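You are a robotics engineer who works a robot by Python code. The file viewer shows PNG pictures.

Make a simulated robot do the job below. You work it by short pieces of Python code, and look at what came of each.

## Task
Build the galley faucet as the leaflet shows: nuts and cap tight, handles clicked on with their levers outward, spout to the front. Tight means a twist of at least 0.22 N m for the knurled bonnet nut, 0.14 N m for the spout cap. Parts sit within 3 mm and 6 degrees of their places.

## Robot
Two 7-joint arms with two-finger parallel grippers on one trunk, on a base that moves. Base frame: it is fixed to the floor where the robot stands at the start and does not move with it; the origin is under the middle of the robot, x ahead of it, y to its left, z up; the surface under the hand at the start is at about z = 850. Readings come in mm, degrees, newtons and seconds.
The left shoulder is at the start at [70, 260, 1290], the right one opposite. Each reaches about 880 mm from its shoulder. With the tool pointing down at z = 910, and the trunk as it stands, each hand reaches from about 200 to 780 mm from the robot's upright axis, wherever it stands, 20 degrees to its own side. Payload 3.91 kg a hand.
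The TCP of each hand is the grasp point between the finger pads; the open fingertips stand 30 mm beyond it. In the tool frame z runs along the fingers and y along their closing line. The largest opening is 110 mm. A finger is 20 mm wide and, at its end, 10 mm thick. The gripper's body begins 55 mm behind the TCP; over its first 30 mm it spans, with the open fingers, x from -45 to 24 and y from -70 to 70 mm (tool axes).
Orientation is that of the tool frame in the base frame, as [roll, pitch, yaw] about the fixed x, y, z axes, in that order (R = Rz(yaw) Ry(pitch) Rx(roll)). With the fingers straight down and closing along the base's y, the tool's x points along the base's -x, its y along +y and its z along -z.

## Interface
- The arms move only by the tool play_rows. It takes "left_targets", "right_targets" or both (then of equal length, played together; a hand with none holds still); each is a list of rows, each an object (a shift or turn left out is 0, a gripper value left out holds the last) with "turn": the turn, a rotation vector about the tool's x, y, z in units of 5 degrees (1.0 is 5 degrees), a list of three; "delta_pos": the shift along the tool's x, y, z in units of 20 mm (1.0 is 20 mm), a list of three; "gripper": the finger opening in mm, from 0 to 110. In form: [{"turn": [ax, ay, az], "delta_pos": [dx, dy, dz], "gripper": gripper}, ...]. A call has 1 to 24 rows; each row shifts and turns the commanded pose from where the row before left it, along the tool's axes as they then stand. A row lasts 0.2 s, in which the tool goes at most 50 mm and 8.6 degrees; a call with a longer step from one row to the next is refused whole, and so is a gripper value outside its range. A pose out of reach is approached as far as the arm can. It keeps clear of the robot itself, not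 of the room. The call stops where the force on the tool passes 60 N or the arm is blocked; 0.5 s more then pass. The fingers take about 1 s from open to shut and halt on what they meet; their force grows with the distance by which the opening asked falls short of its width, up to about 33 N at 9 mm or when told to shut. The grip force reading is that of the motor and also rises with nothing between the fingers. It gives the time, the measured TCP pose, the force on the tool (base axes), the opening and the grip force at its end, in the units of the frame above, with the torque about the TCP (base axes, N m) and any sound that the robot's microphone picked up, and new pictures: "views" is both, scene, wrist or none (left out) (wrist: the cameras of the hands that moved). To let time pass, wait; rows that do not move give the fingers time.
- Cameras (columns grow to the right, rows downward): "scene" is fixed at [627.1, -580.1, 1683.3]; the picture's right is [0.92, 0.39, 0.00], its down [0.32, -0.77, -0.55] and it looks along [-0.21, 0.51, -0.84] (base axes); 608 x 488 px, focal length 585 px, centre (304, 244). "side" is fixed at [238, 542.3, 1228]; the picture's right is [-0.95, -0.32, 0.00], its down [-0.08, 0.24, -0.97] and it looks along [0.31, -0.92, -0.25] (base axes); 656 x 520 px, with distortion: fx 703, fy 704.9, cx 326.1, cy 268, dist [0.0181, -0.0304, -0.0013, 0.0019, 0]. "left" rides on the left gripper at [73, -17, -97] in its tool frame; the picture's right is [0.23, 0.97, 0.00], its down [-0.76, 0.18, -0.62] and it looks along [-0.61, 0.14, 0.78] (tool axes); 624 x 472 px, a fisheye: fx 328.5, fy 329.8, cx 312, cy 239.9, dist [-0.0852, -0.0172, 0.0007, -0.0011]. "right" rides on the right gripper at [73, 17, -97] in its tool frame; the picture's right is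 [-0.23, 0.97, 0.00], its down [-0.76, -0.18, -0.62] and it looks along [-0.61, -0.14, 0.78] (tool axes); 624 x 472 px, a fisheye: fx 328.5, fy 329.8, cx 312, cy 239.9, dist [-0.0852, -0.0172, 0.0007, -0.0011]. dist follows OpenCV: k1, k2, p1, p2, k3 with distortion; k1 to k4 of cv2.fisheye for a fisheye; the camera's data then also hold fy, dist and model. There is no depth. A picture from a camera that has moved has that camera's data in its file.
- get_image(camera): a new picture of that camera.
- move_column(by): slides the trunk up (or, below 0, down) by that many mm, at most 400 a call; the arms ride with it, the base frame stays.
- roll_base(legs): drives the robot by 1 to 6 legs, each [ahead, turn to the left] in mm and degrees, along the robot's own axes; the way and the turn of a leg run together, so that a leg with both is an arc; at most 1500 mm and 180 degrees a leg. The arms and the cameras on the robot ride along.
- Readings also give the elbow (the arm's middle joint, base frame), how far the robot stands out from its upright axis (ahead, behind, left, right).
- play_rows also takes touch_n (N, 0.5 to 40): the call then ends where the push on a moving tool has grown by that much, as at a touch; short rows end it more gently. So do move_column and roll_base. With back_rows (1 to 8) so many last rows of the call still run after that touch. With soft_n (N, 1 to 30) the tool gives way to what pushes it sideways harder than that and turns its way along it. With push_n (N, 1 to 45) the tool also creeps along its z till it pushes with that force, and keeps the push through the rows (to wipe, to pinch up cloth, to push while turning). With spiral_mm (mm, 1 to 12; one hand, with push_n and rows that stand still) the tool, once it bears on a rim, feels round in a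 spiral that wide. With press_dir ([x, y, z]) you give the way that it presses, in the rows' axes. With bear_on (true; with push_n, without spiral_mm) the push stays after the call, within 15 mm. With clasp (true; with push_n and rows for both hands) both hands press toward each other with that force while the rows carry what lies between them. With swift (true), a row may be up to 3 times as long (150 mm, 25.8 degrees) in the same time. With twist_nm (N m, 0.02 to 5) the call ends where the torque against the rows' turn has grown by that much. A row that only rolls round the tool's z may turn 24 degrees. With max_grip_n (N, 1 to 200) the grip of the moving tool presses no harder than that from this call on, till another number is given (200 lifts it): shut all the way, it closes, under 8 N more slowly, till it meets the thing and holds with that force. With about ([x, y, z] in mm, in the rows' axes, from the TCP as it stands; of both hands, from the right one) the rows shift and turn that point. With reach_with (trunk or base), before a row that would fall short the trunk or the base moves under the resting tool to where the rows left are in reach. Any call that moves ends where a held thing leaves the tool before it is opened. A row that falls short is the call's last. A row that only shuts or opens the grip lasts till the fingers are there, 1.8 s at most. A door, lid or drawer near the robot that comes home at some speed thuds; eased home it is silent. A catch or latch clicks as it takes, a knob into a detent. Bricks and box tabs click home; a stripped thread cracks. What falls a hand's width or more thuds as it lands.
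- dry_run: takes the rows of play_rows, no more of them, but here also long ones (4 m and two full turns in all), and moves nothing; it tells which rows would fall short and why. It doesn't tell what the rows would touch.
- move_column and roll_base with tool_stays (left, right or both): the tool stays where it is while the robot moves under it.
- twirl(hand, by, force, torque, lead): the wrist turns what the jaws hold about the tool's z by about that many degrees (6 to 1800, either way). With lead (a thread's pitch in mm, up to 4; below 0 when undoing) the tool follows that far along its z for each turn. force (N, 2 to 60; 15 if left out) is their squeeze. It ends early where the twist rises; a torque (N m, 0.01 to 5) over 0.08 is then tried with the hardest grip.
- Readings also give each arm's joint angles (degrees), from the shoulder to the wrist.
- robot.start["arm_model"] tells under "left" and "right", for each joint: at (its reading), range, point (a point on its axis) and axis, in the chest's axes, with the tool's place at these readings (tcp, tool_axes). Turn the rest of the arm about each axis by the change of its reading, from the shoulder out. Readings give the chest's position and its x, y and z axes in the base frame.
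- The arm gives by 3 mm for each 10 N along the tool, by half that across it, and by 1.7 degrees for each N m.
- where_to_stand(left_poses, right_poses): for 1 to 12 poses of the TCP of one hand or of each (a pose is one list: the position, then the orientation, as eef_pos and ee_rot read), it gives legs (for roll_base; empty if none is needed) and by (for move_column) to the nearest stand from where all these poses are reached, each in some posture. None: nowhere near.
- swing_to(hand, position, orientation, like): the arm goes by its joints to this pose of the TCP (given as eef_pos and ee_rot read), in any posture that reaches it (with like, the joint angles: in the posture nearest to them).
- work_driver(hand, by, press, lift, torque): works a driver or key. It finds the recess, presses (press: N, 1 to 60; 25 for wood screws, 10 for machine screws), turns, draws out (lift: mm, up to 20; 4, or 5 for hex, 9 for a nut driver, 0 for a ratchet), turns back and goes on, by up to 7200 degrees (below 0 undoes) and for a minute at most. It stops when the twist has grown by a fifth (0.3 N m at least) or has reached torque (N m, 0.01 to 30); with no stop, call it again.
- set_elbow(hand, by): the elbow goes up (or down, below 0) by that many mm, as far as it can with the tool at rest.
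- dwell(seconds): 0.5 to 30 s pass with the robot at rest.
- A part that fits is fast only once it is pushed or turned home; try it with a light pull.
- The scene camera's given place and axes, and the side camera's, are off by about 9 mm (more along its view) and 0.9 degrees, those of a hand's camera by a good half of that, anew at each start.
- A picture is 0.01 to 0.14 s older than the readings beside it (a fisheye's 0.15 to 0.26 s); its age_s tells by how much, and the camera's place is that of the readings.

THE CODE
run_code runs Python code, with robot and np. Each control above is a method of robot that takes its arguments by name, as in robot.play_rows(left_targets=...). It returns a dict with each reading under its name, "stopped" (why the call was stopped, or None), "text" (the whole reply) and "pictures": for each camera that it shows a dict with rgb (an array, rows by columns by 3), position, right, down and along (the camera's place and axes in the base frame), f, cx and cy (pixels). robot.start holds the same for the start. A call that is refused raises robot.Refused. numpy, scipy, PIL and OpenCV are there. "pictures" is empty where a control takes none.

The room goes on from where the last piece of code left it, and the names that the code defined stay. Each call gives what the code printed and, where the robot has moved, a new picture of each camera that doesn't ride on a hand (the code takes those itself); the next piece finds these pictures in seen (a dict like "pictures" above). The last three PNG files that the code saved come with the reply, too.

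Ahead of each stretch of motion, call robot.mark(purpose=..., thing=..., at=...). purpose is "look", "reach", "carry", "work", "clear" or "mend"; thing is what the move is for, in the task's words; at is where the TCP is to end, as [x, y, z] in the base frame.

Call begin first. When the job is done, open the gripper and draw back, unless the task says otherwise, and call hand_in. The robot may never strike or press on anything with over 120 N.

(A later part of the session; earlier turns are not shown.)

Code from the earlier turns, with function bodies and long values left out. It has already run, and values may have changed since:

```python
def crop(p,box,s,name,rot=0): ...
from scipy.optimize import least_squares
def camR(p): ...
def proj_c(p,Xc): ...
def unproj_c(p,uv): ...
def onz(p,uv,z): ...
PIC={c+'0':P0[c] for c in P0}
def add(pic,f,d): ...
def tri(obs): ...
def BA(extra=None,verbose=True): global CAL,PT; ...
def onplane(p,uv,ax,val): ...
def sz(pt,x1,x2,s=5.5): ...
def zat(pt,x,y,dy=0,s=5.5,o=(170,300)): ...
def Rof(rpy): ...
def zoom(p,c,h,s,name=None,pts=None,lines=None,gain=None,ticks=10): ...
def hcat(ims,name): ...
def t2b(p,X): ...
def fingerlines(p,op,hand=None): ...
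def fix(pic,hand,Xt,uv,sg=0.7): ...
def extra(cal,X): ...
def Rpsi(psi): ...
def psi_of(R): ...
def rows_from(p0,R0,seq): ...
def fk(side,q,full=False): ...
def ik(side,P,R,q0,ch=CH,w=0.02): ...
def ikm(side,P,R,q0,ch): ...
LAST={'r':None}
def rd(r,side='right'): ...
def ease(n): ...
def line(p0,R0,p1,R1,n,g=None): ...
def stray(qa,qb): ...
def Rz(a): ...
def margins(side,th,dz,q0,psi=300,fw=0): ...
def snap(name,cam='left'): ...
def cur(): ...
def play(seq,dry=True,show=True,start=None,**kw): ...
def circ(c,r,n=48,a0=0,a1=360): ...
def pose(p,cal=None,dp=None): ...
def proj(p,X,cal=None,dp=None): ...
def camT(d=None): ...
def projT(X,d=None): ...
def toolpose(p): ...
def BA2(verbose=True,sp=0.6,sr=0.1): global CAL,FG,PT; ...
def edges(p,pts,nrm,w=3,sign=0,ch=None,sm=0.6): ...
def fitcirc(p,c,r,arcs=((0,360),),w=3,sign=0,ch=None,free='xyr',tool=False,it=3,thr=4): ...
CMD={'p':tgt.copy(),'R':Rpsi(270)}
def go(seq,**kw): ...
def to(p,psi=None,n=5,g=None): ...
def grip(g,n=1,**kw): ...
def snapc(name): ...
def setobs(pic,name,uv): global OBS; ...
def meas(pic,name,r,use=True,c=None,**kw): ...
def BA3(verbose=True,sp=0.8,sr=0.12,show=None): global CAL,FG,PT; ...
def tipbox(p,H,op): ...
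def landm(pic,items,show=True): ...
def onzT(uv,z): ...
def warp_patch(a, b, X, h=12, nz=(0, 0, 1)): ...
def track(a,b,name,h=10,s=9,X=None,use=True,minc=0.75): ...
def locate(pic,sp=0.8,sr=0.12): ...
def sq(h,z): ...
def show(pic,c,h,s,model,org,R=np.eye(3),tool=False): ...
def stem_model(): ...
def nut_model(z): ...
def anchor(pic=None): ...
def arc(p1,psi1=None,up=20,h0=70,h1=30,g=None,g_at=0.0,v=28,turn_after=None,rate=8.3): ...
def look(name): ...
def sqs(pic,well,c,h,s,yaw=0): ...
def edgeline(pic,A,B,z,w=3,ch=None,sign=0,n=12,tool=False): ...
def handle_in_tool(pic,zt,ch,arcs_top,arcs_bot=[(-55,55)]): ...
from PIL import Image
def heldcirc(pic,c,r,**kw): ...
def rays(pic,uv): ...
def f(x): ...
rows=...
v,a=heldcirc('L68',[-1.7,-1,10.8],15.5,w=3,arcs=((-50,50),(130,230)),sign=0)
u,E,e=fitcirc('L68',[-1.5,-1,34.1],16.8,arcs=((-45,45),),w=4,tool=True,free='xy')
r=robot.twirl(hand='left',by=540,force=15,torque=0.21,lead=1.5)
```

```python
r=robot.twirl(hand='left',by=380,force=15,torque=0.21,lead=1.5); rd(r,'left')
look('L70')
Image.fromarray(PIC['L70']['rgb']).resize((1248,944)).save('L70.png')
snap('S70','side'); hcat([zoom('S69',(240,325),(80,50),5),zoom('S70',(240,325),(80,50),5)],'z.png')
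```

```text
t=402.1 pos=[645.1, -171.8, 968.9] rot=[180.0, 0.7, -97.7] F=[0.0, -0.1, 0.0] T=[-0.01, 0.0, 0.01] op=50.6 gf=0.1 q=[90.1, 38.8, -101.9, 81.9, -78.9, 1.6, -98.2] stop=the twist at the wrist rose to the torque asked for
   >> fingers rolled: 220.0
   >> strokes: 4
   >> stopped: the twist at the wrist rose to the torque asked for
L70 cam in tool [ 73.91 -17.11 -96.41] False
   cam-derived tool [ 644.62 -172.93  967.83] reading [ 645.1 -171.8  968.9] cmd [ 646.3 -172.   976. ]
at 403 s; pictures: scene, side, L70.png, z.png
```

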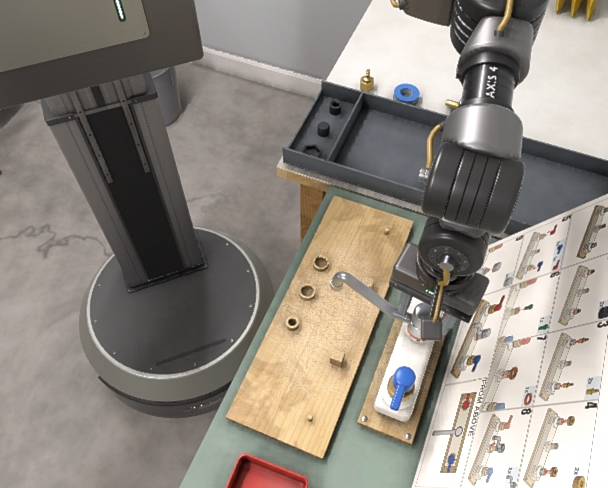

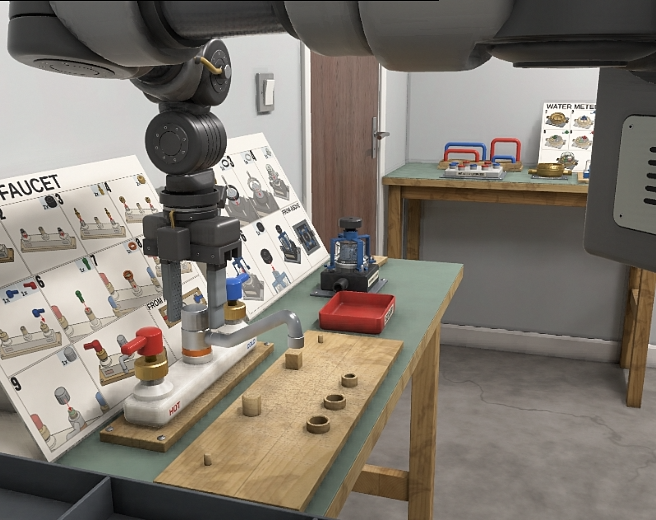

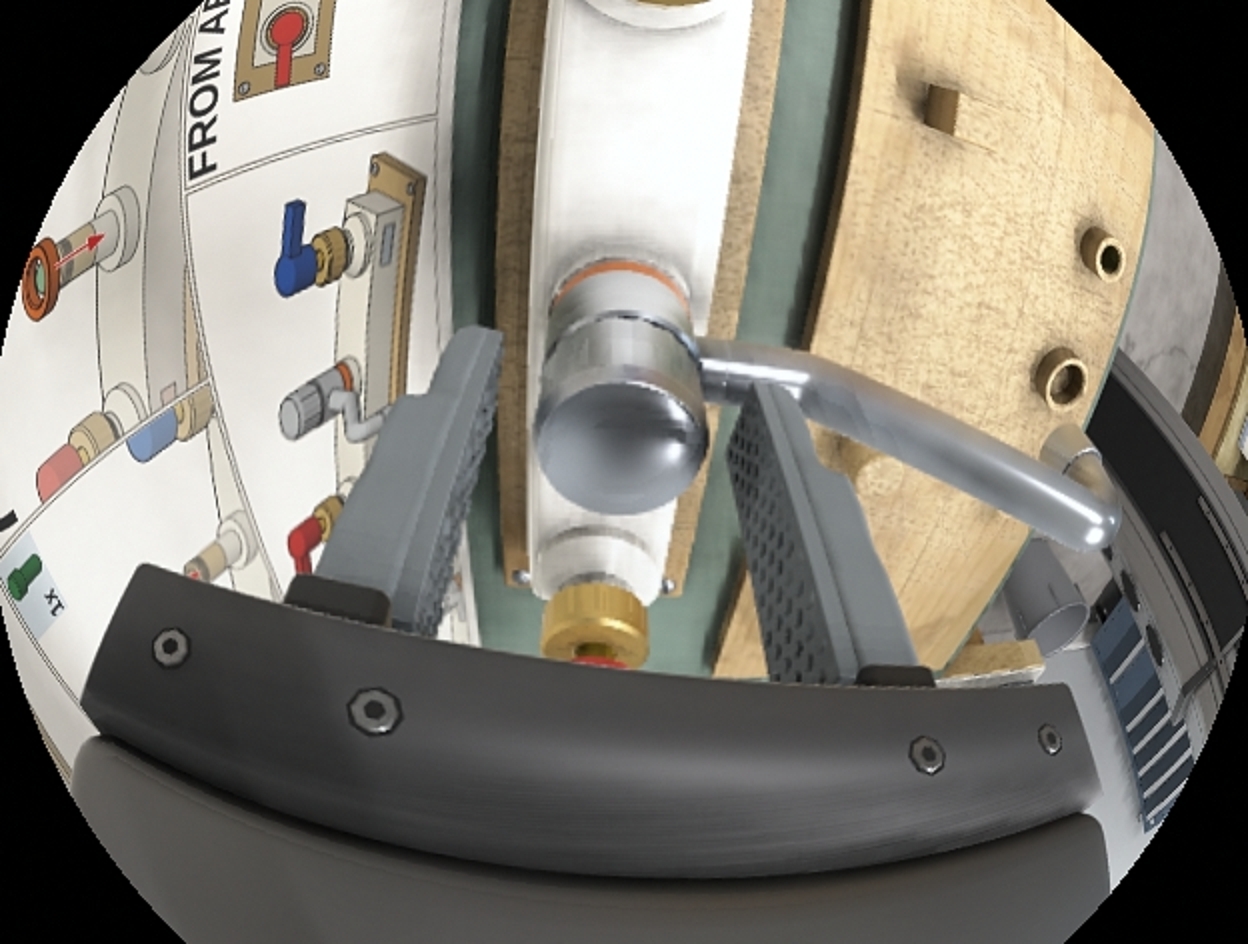

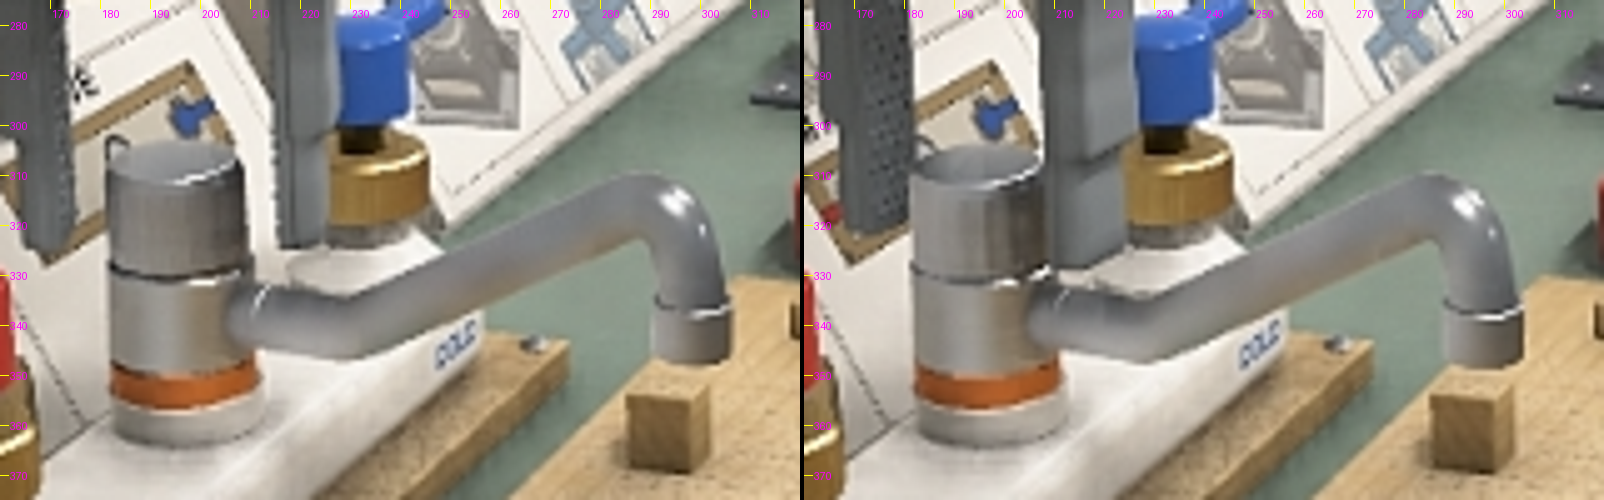

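```python
print(proj('L70',PT['s_hf']),proj('L70',PT['s_hb']))
snap('C70','scene')
a=zoom('L70',(261,289),10,12,ticks=5); b=zoom('L70',(334,293),10,12,ticks=5)
c=zoom('L70',(460,225),(115,65),5,ticks=20)
d=zoom('C70',(380,300),(60,40),7)
hcat([a,b,c],'z.png'); d.save('z2.png')
```

```text
[[332.25 293.4 ]] [[260.19 288.47]]
at 403 s; pictures: z.png, z2.png
```

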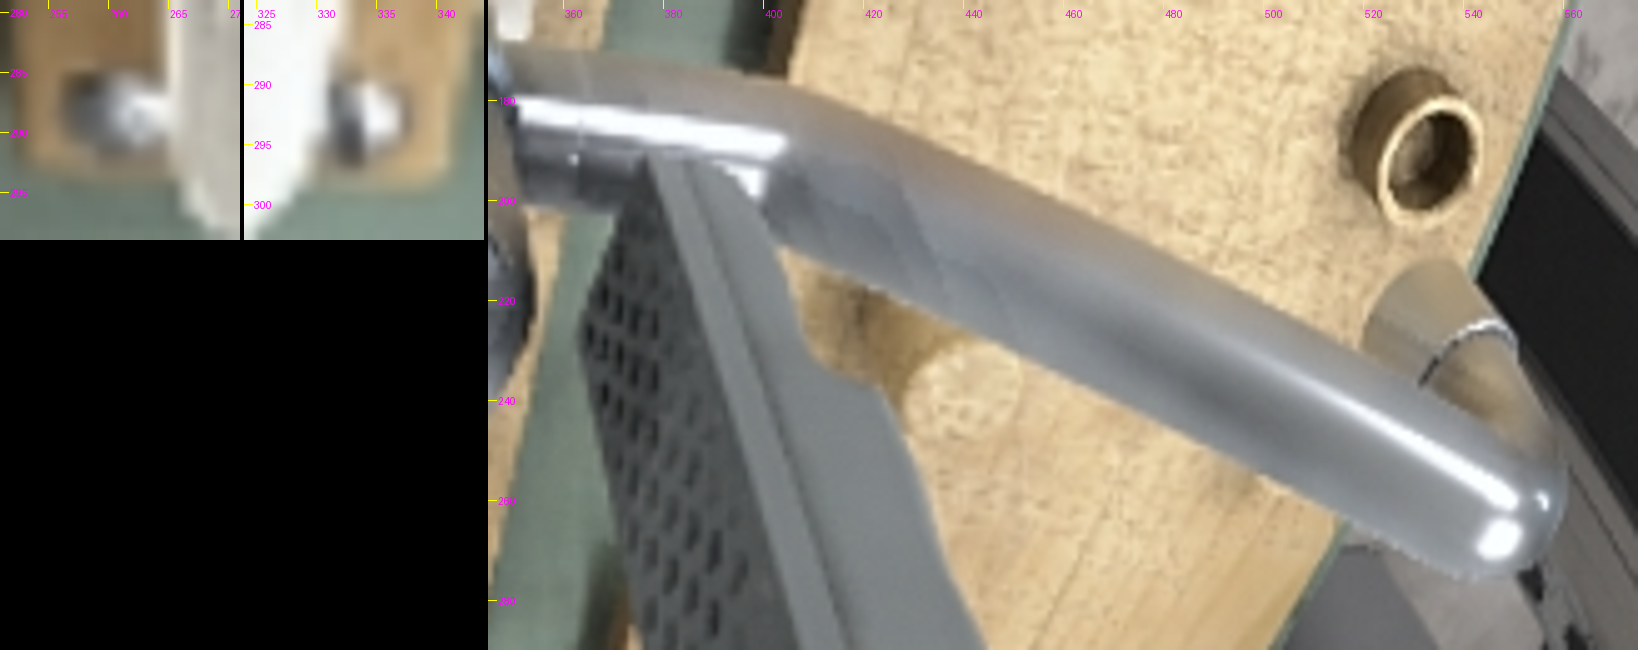

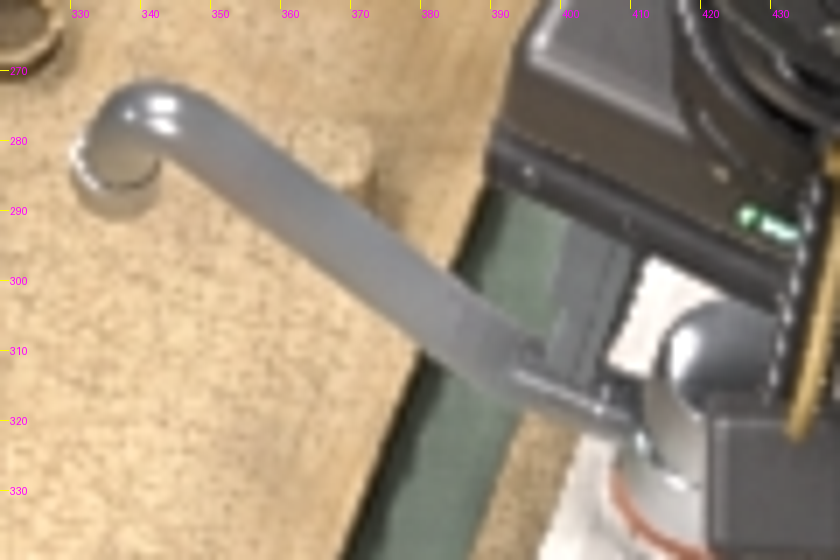

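```python
setobs('L70','s_hb',(260.8,288.4)); setobs('L70','s_hf',(333.2,293.2))
tp,Rt=locate('L70')
def tubeaxis(th,tilt,s):
    # s: radial distance from hub axis; axis height above hub foot
    h=873.37-860.2+(s-46.94)*(917.66-873.37)/70
    c,sn=np.cos(np.radians(tilt)),np.sin(np.radians(tilt))
    rr=18+(s-18)*c+h*sn-0.7; zz=907.2-(s-18)*sn+h*c
    return np.c_[645.65+rr*np.cos(np.radians(th)),-170.9+rr*np.sin(np.radians(th)),zz]
def fittube(pics,th=177,tilt=2.3,fix_tilt=False,show=True):
    ims=[]
    for it,w in enumerate([5,3,2]):
        obs=[]
        for k in pics:
            s=np.linspace(62,108,14); X=tubeaxis(th,tilt,s); t,R=pose(PIC[k]); u=X[-1]-X[0]; u/=np.linalg.norm(u)
            n=np.cross(X-t,u); n/=np.linalg.norm(n,axis=1)[:,None]
            for sg in (1,-1):
                P=proj(k,X+sg*7.5*n); N=P-proj(k,X); N/=np.linalg.norm(N,axis=1)[:,None]
                E,sc=edges(PIC[k],P,N,w if k[0]=='L' else min(w,3),0,None); obs.append((k,sg,E[sc>4]))
        def f(x):
            X=tubeaxis(x[0],tilt if fix_tilt else x[1],np.array([60.,110.])); u=X[1]-X[0];u/=np.linalg.norm(u); o=[]
            for k,sg,E in obs:
                t,d=rays(k,E); n=np.cross(d,u); n/=np.linalg.norm(n,axis=1)[:,None]; o+=list(n@(t-X[0])-sg*7.5)
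            return np.array(o)
        s_=least_squares(f,[th,tilt],loss='cauchy',f_scale=0.5); th=s_.x[0]; tilt=tilt if fix_tilt else s_.x[1]
    print(pics,'direction',round(th,2),'tilt',round(tilt,2),'res',np.median(np.abs(s_.fun)).round(2))
    for k in pics:
        E=np.vstack([o[2] for o in obs if o[0]==k]); c=E.mean(0); h=int(np.abs(E-c).max()+25)
        ims.append(zoom(k,c,h,max(2,int(250/h)),pts=E,lines=[proj(k,tubeaxis(th,tilt,np.linspace(47,120,10)))],ticks=20))
    return ims
ims=fittube(['L70','C70','S70']); hcat(ims,'z.png')
fittube(['L70'],fix_tilt=True); fittube(['C70'],fix_tilt=True)
ims=fittube(['L64','L65','L66','S64'],th=180); hcat(ims,'z2.png')
```

```text
L70 tool [ 645.11 -172.58  967.91] [180.     0.69 -97.69] sd [0.39 0.52 0.49] res [0.2 0.2]
['L70', 'C70', 'S70'] direction 177.23 tilt 2.41 res 0.4
['L70'] direction 177.35 tilt 2.3 res 0.38
['C70'] direction 177.27 tilt 2.3 res 0.29
['L64', 'L65', 'L66', 'S64'] direction 180.15 tilt 3.35 res 0.26
at 403 s; pictures: z.png, z2.png
```

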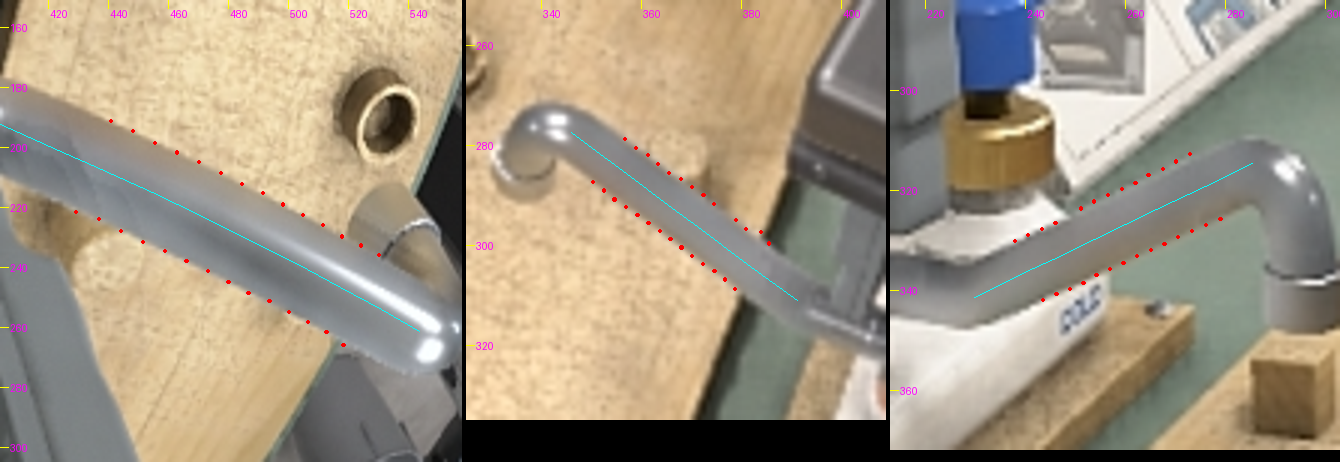

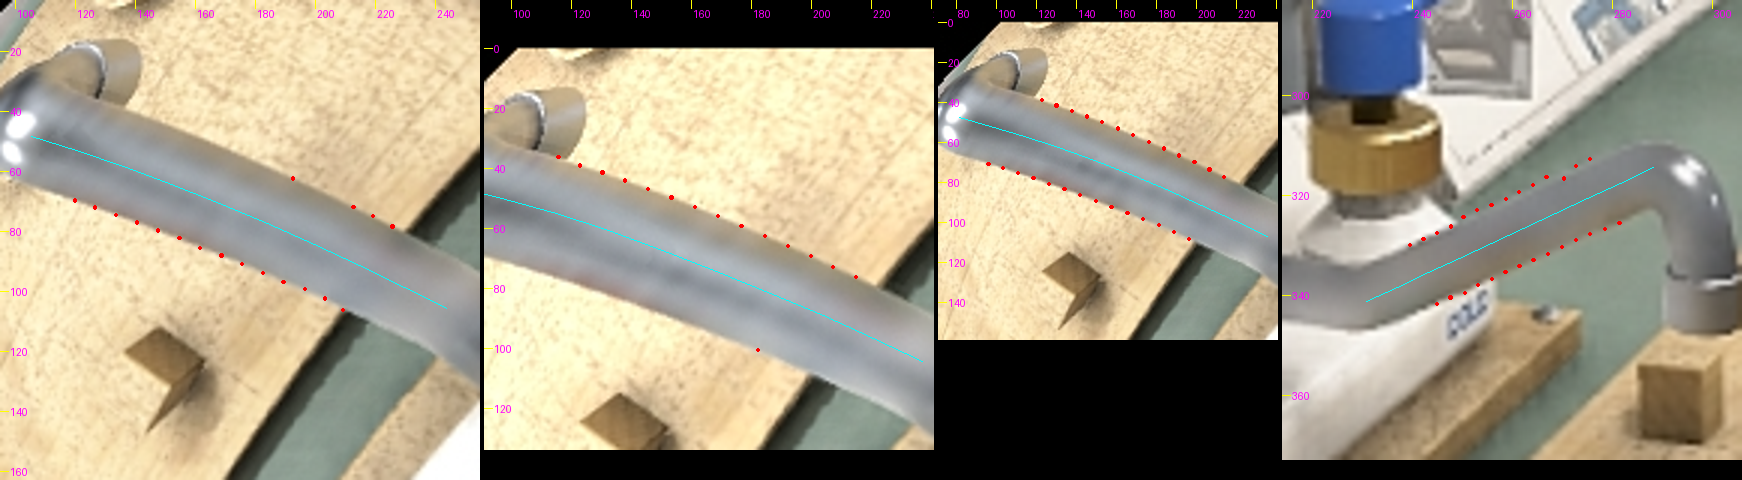

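```python
CMD['p']=tp.copy(); CMD['R']=Rpsi(psi_of(Rt)); print(psi_of(Rt))
end=np.array([570.,-172.,1110.])
robot.mark(purpose='clear',thing='spout cap',at=end.tolist())
p0=CMD['p'].copy(); ctrl=p0+[0,0,105]
S=ease(8); seq=[]
for s in S:
    p=(1-s)**3*p0+3*(1-s)**2*s*(p0+[0,0,60])+3*(1-s)*s**2*ctrl+s**3*end
    seq.append((p,CMD['R'],80.0 if p[2]>1005 else None))
for p,R,g in seq: print(p,g)
r=go(seq)
look('L71'); snap('S71','side'); snap('C71','scene')
Image.fromarray(PIC['L71']['rgb']).resize((1248,944)).save('L71.png')
zoom('S71',(210,355),(115,95),6,name='z.png',ticks=20); zoom('C71',(400,330),(90,115),5,name='z2.png',ticks=20)
```

```text
262.30998048630147
[ 645.09 -172.58  979.27] None
[ 644.69 -172.58  998.48] None
[ 642.44 -172.56 1022.45] 80.0
[ 635.72 -172.51 1047.55] 80.0
[ 622.37 -172.41 1070.63] 80.0
[ 603.32 -172.26 1089.46] 80.0
[ 583.55 -172.11 1102.76] 80.0
[ 570. -172. 1110.] 80.0
t=404.6 pos=[569.0, -173.3, 1111.0] rot=[-179.9, 0.7, -97.7] F=[0.5, 0.0, 0.0] T=[-0.02, -0.01, 0.01] op=79.6 gf=0.1 q=[118.4, 35.8, -118.9, 104.8, -73.8, 19.1, -75.7] stop=None
   >> left joints allow a turn about the tool's z of: [100.0, -250.0]
L71 cam in tool [ 73.14 -17.35 -97.63] False
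   cam-derived tool [ 569.96 -173.05 1111.45] reading [ 569.7 -172.8 1111.2] cmd [ 570. -172. 1110.]
at 405 s; pictures: scene, side, L71.png, z.png, z2.png
```

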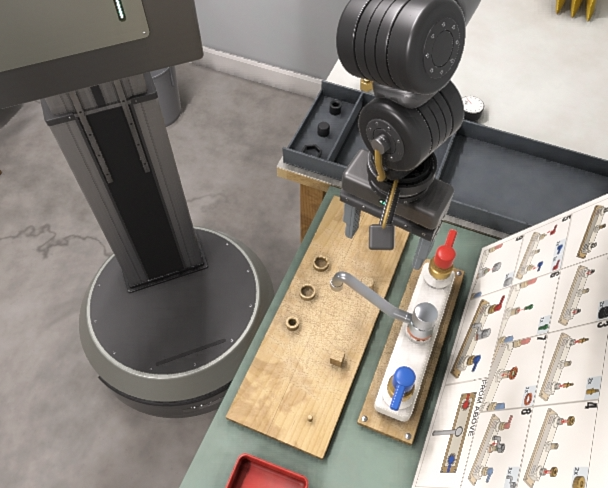

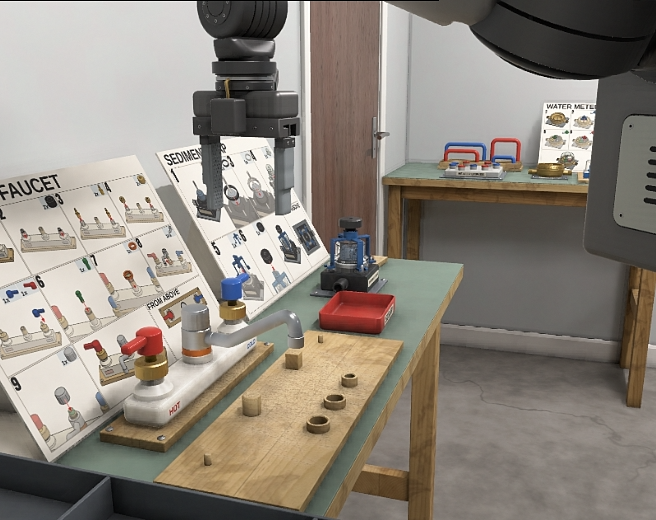

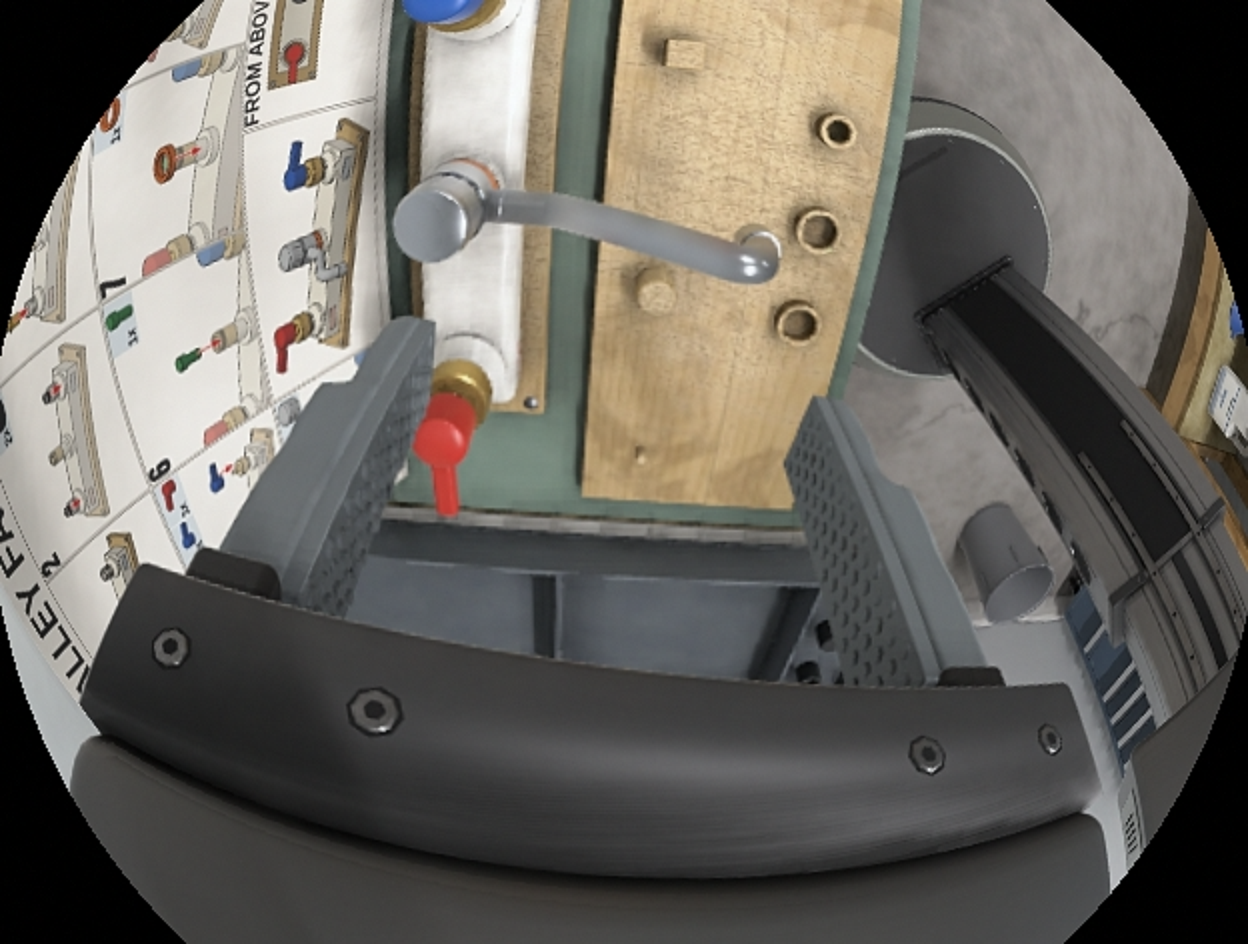

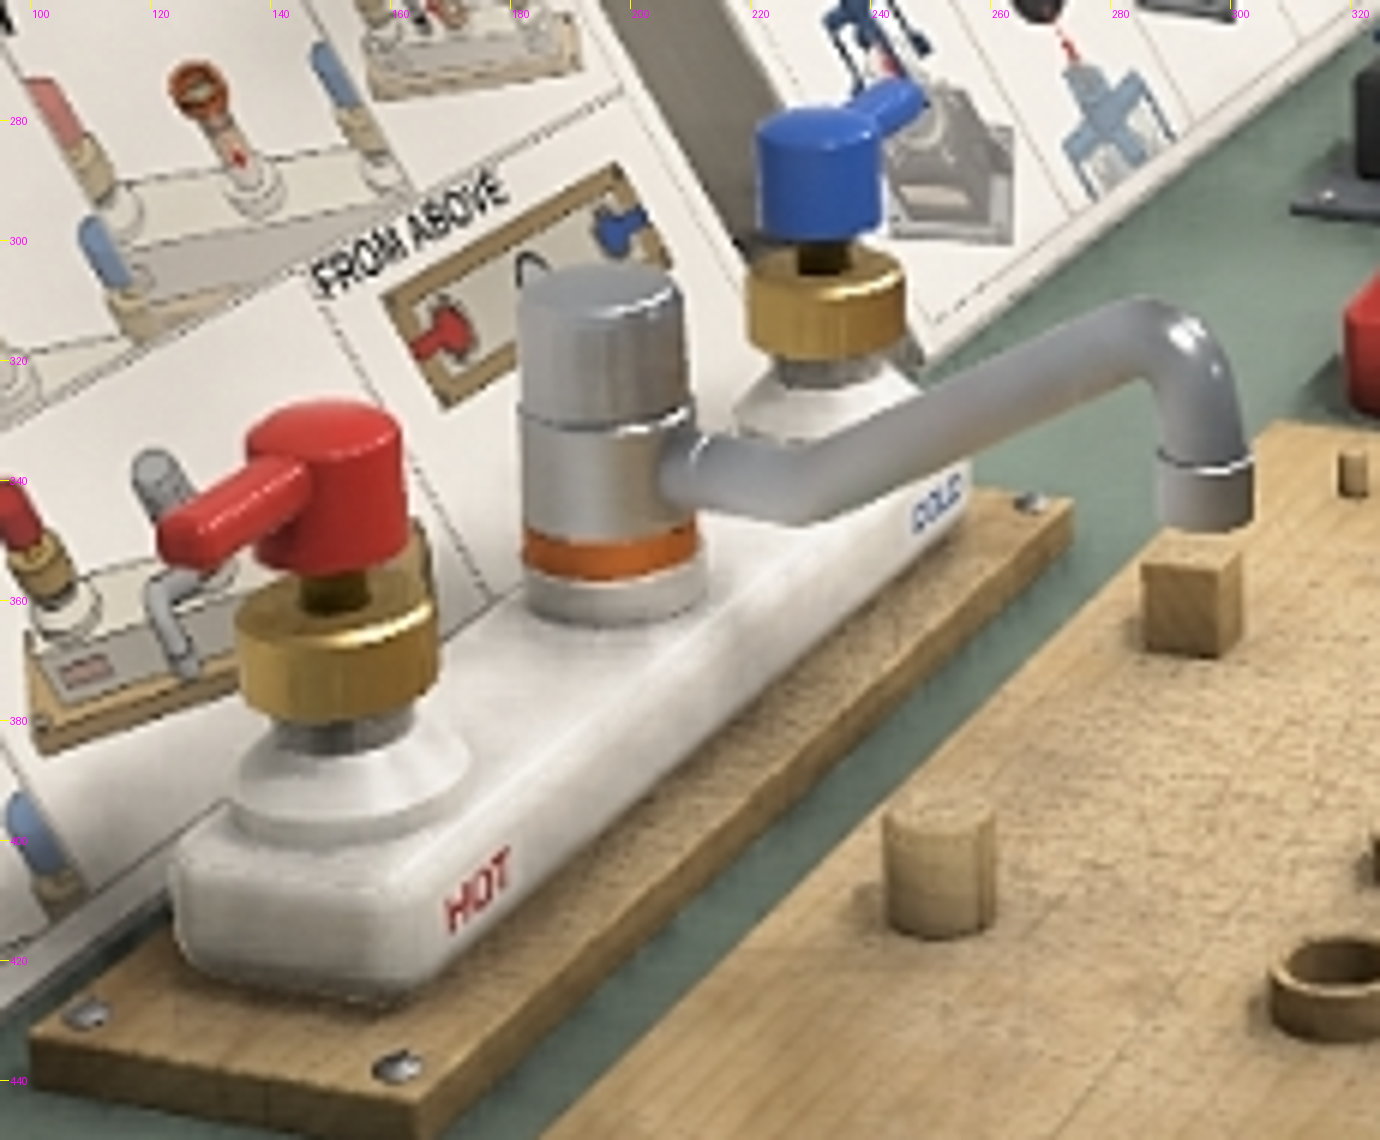

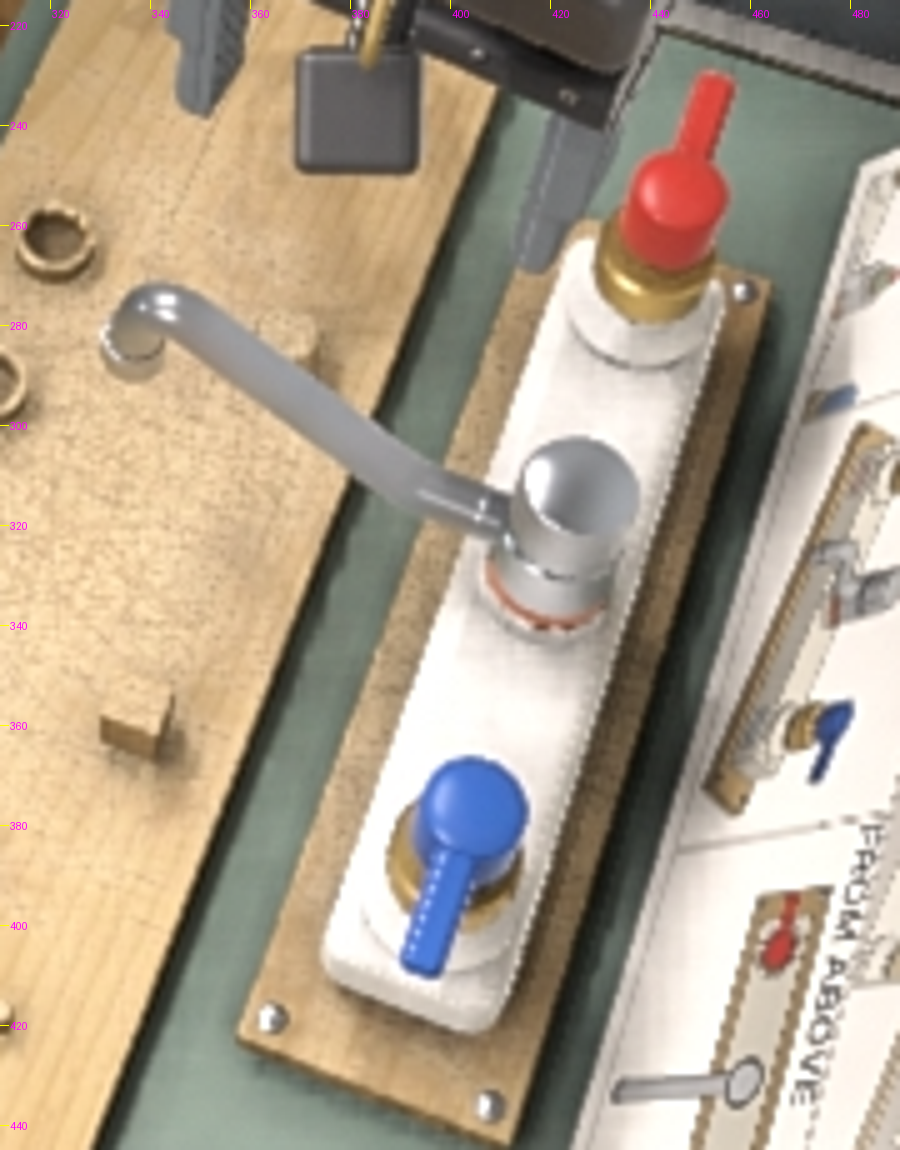

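```python
fittube(['L71','C71','S71'])
def tri(obs):
    A=np.zeros((3,3));b=np.zeros(3)
    for k,uv in obs:
        t,d=rays(k,[uv]); M=np.eye(3)-np.outer(d[0],d[0]); A+=M; b+=M@t
    return np.linalg.solve(A,b)
for nm,ax,c,s in [('red',(645.6,-69),(453,231.5),(126.5,349)),('blue',(645.7,-273),(394.6,407),(245.5,276))]:
    X=tri([('C71',c),('S71',s)]); print(nm,X,np.degrees(np.arctan2(X[1]-ax[1],X[0]-ax[0])))
ims=[]
for ax,sg in [((645.6,-69),1),((645.7,-273),-1)]:
    L=[proj('C71',np.array([[ax[0]+dx,ax[1]+sg*10,958],[ax[0]+dx,ax[1]+sg*48,960]])) for dx in (-5,5)]
    ims.append(zoom('C71',proj('C71',[ax[0],ax[1]+sg*20,958])[0],30,8,lines=L+[proj('C71',circ([ax[0],ax[1],961],13.7))]))
hcat(ims,'z.png')
hcat([Image.fromarray(PIC['scene0']['rgb']),Image.fromarray(PIC['C71']['rgb'])],'z2.png')
hcat([Image.fromarray(PIC['side0']['rgb']),Image.fromarray(PIC['S71']['rgb'])],'z3.png')
```

```text
['L71', 'C71', 'S71'] direction 176.42 tilt 2.48 res 0.5
red [645.22 -25.4  958.57] 90.49729344098738
blue [ 645.08 -316.3   957.63] -90.816253795443
at 405 s; pictures: z.png, z2.png, z3.png
```

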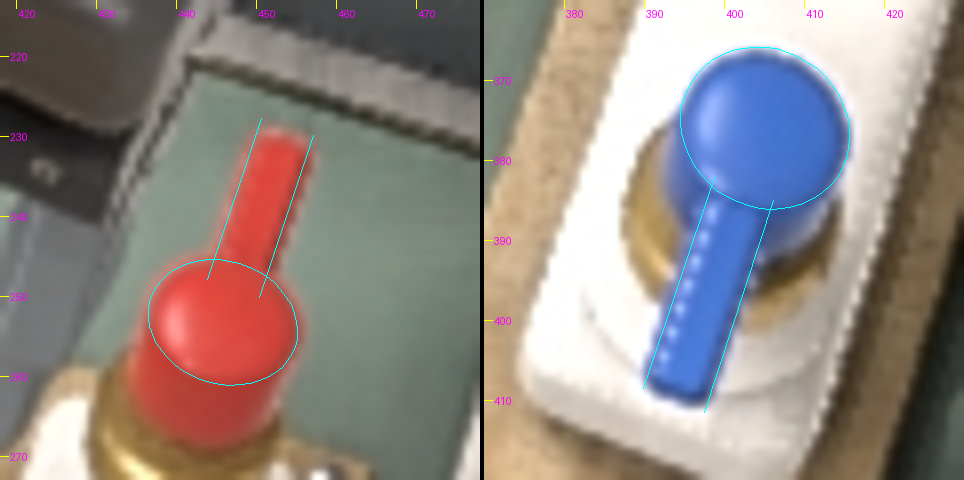

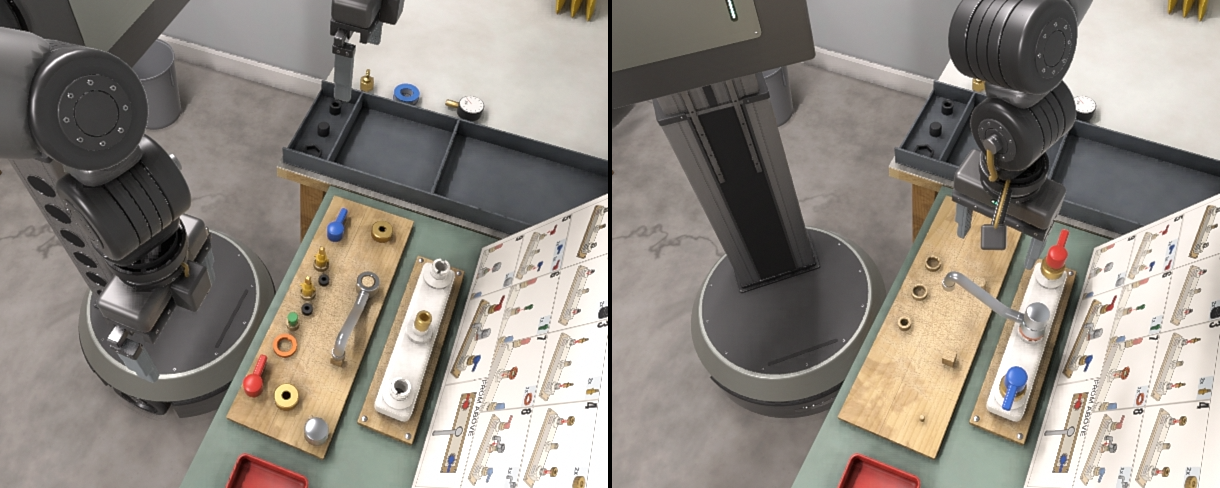

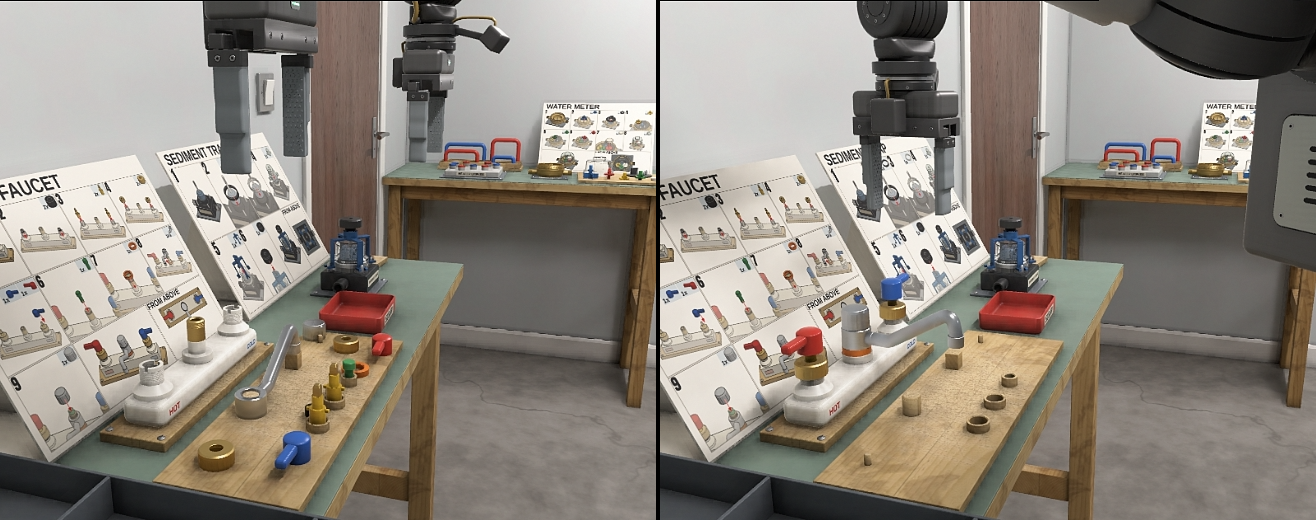

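```python
for k in ['C70','C71']: fittube([k],fix_tilt=True,tilt=2.4)
r=robot.dwell(seconds=4); LAST['r']=r
snap('C72','scene'); snap('S72','side')
fittube(['C72'],fix_tilt=True,tilt=2.4)
import cv2
def shift(a,b,box):
    A=cv2.cvtColor(PIC[a]['rgb'],cv2.COLOR_RGB2GRAY).astype(np.float32)[box[1]:box[3],box[0]:box[2]]; B=cv2.cvtColor(PIC[b]['rgb'],cv2.COLOR_RGB2GRAY).astype(np.float32)[box[1]:box[3],box[0]:box[2]]
    W=np.eye(2,3,dtype=np.float32); _,W=cv2.findTransformECC(A,B,W,cv2.MOTION_TRANSLATION); return W[:,2]
print(shift('C70','C71',(326,268,360,293)),shift('C70','C72',(326,268,360,293)))
print(proj('L71',PT['s_hf']),proj('L71',PT['b_hb']))
setobs('L71','s_hf',(265.6,201.5)); setobs('L71','b_hb',(291.6,247.6)); locate('L71')
hcat(fittube(['L71','C72','S72']),'z.png')
```

```text
['C70'] direction 177.22 tilt 2.4 res 0.29
['C71'] direction 177.26 tilt 2.4 res 0.29
['C72'] direction 177.25 tilt 2.4 res 0.32
[-0.08  0.14] [-0.07  0.16]
[[266.27 200.54]] [[291.27 247.44]]

 L71 tool [ 569.89 -173.21 1111.19] [179.95   0.74 -97.78] sd [0.48 0.52 0.54] res [0.6 0.6]
['L71', 'C72', 'S72'] direction 176.72 tilt 2.47 res 0.57
at 409 s; pictures: scene, side, z.png
```

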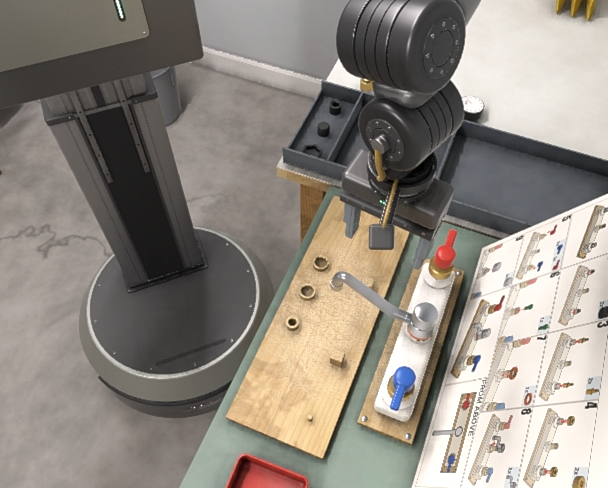

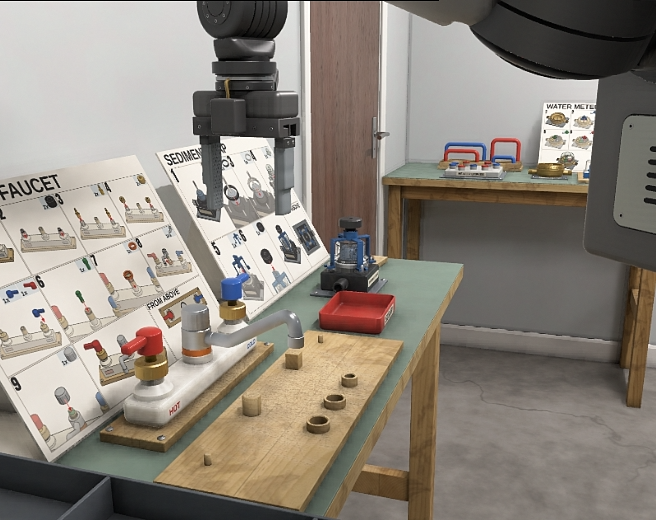

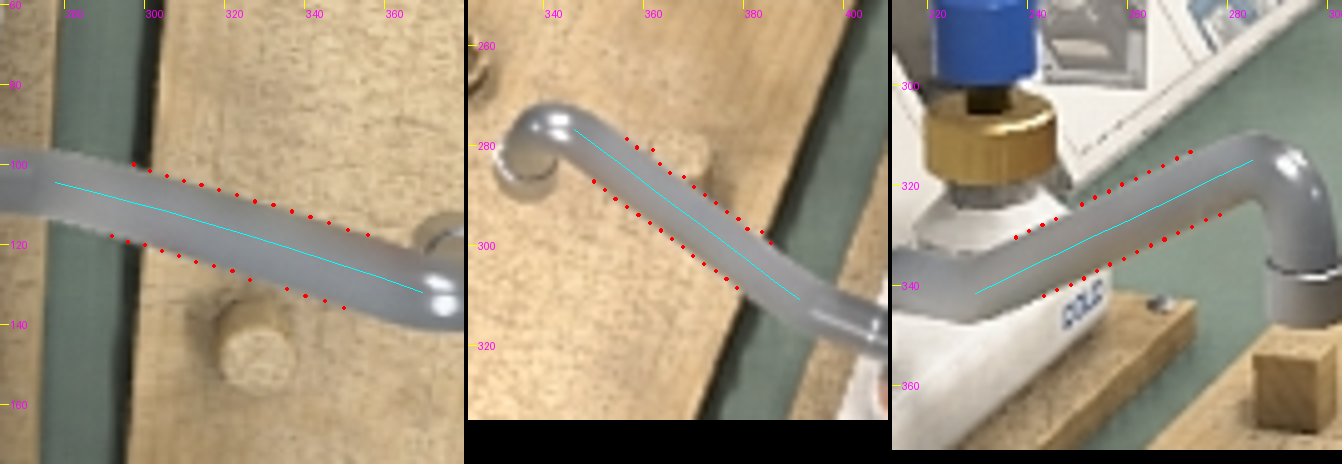

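Request:
hand_in()

```text
Handed in.
```

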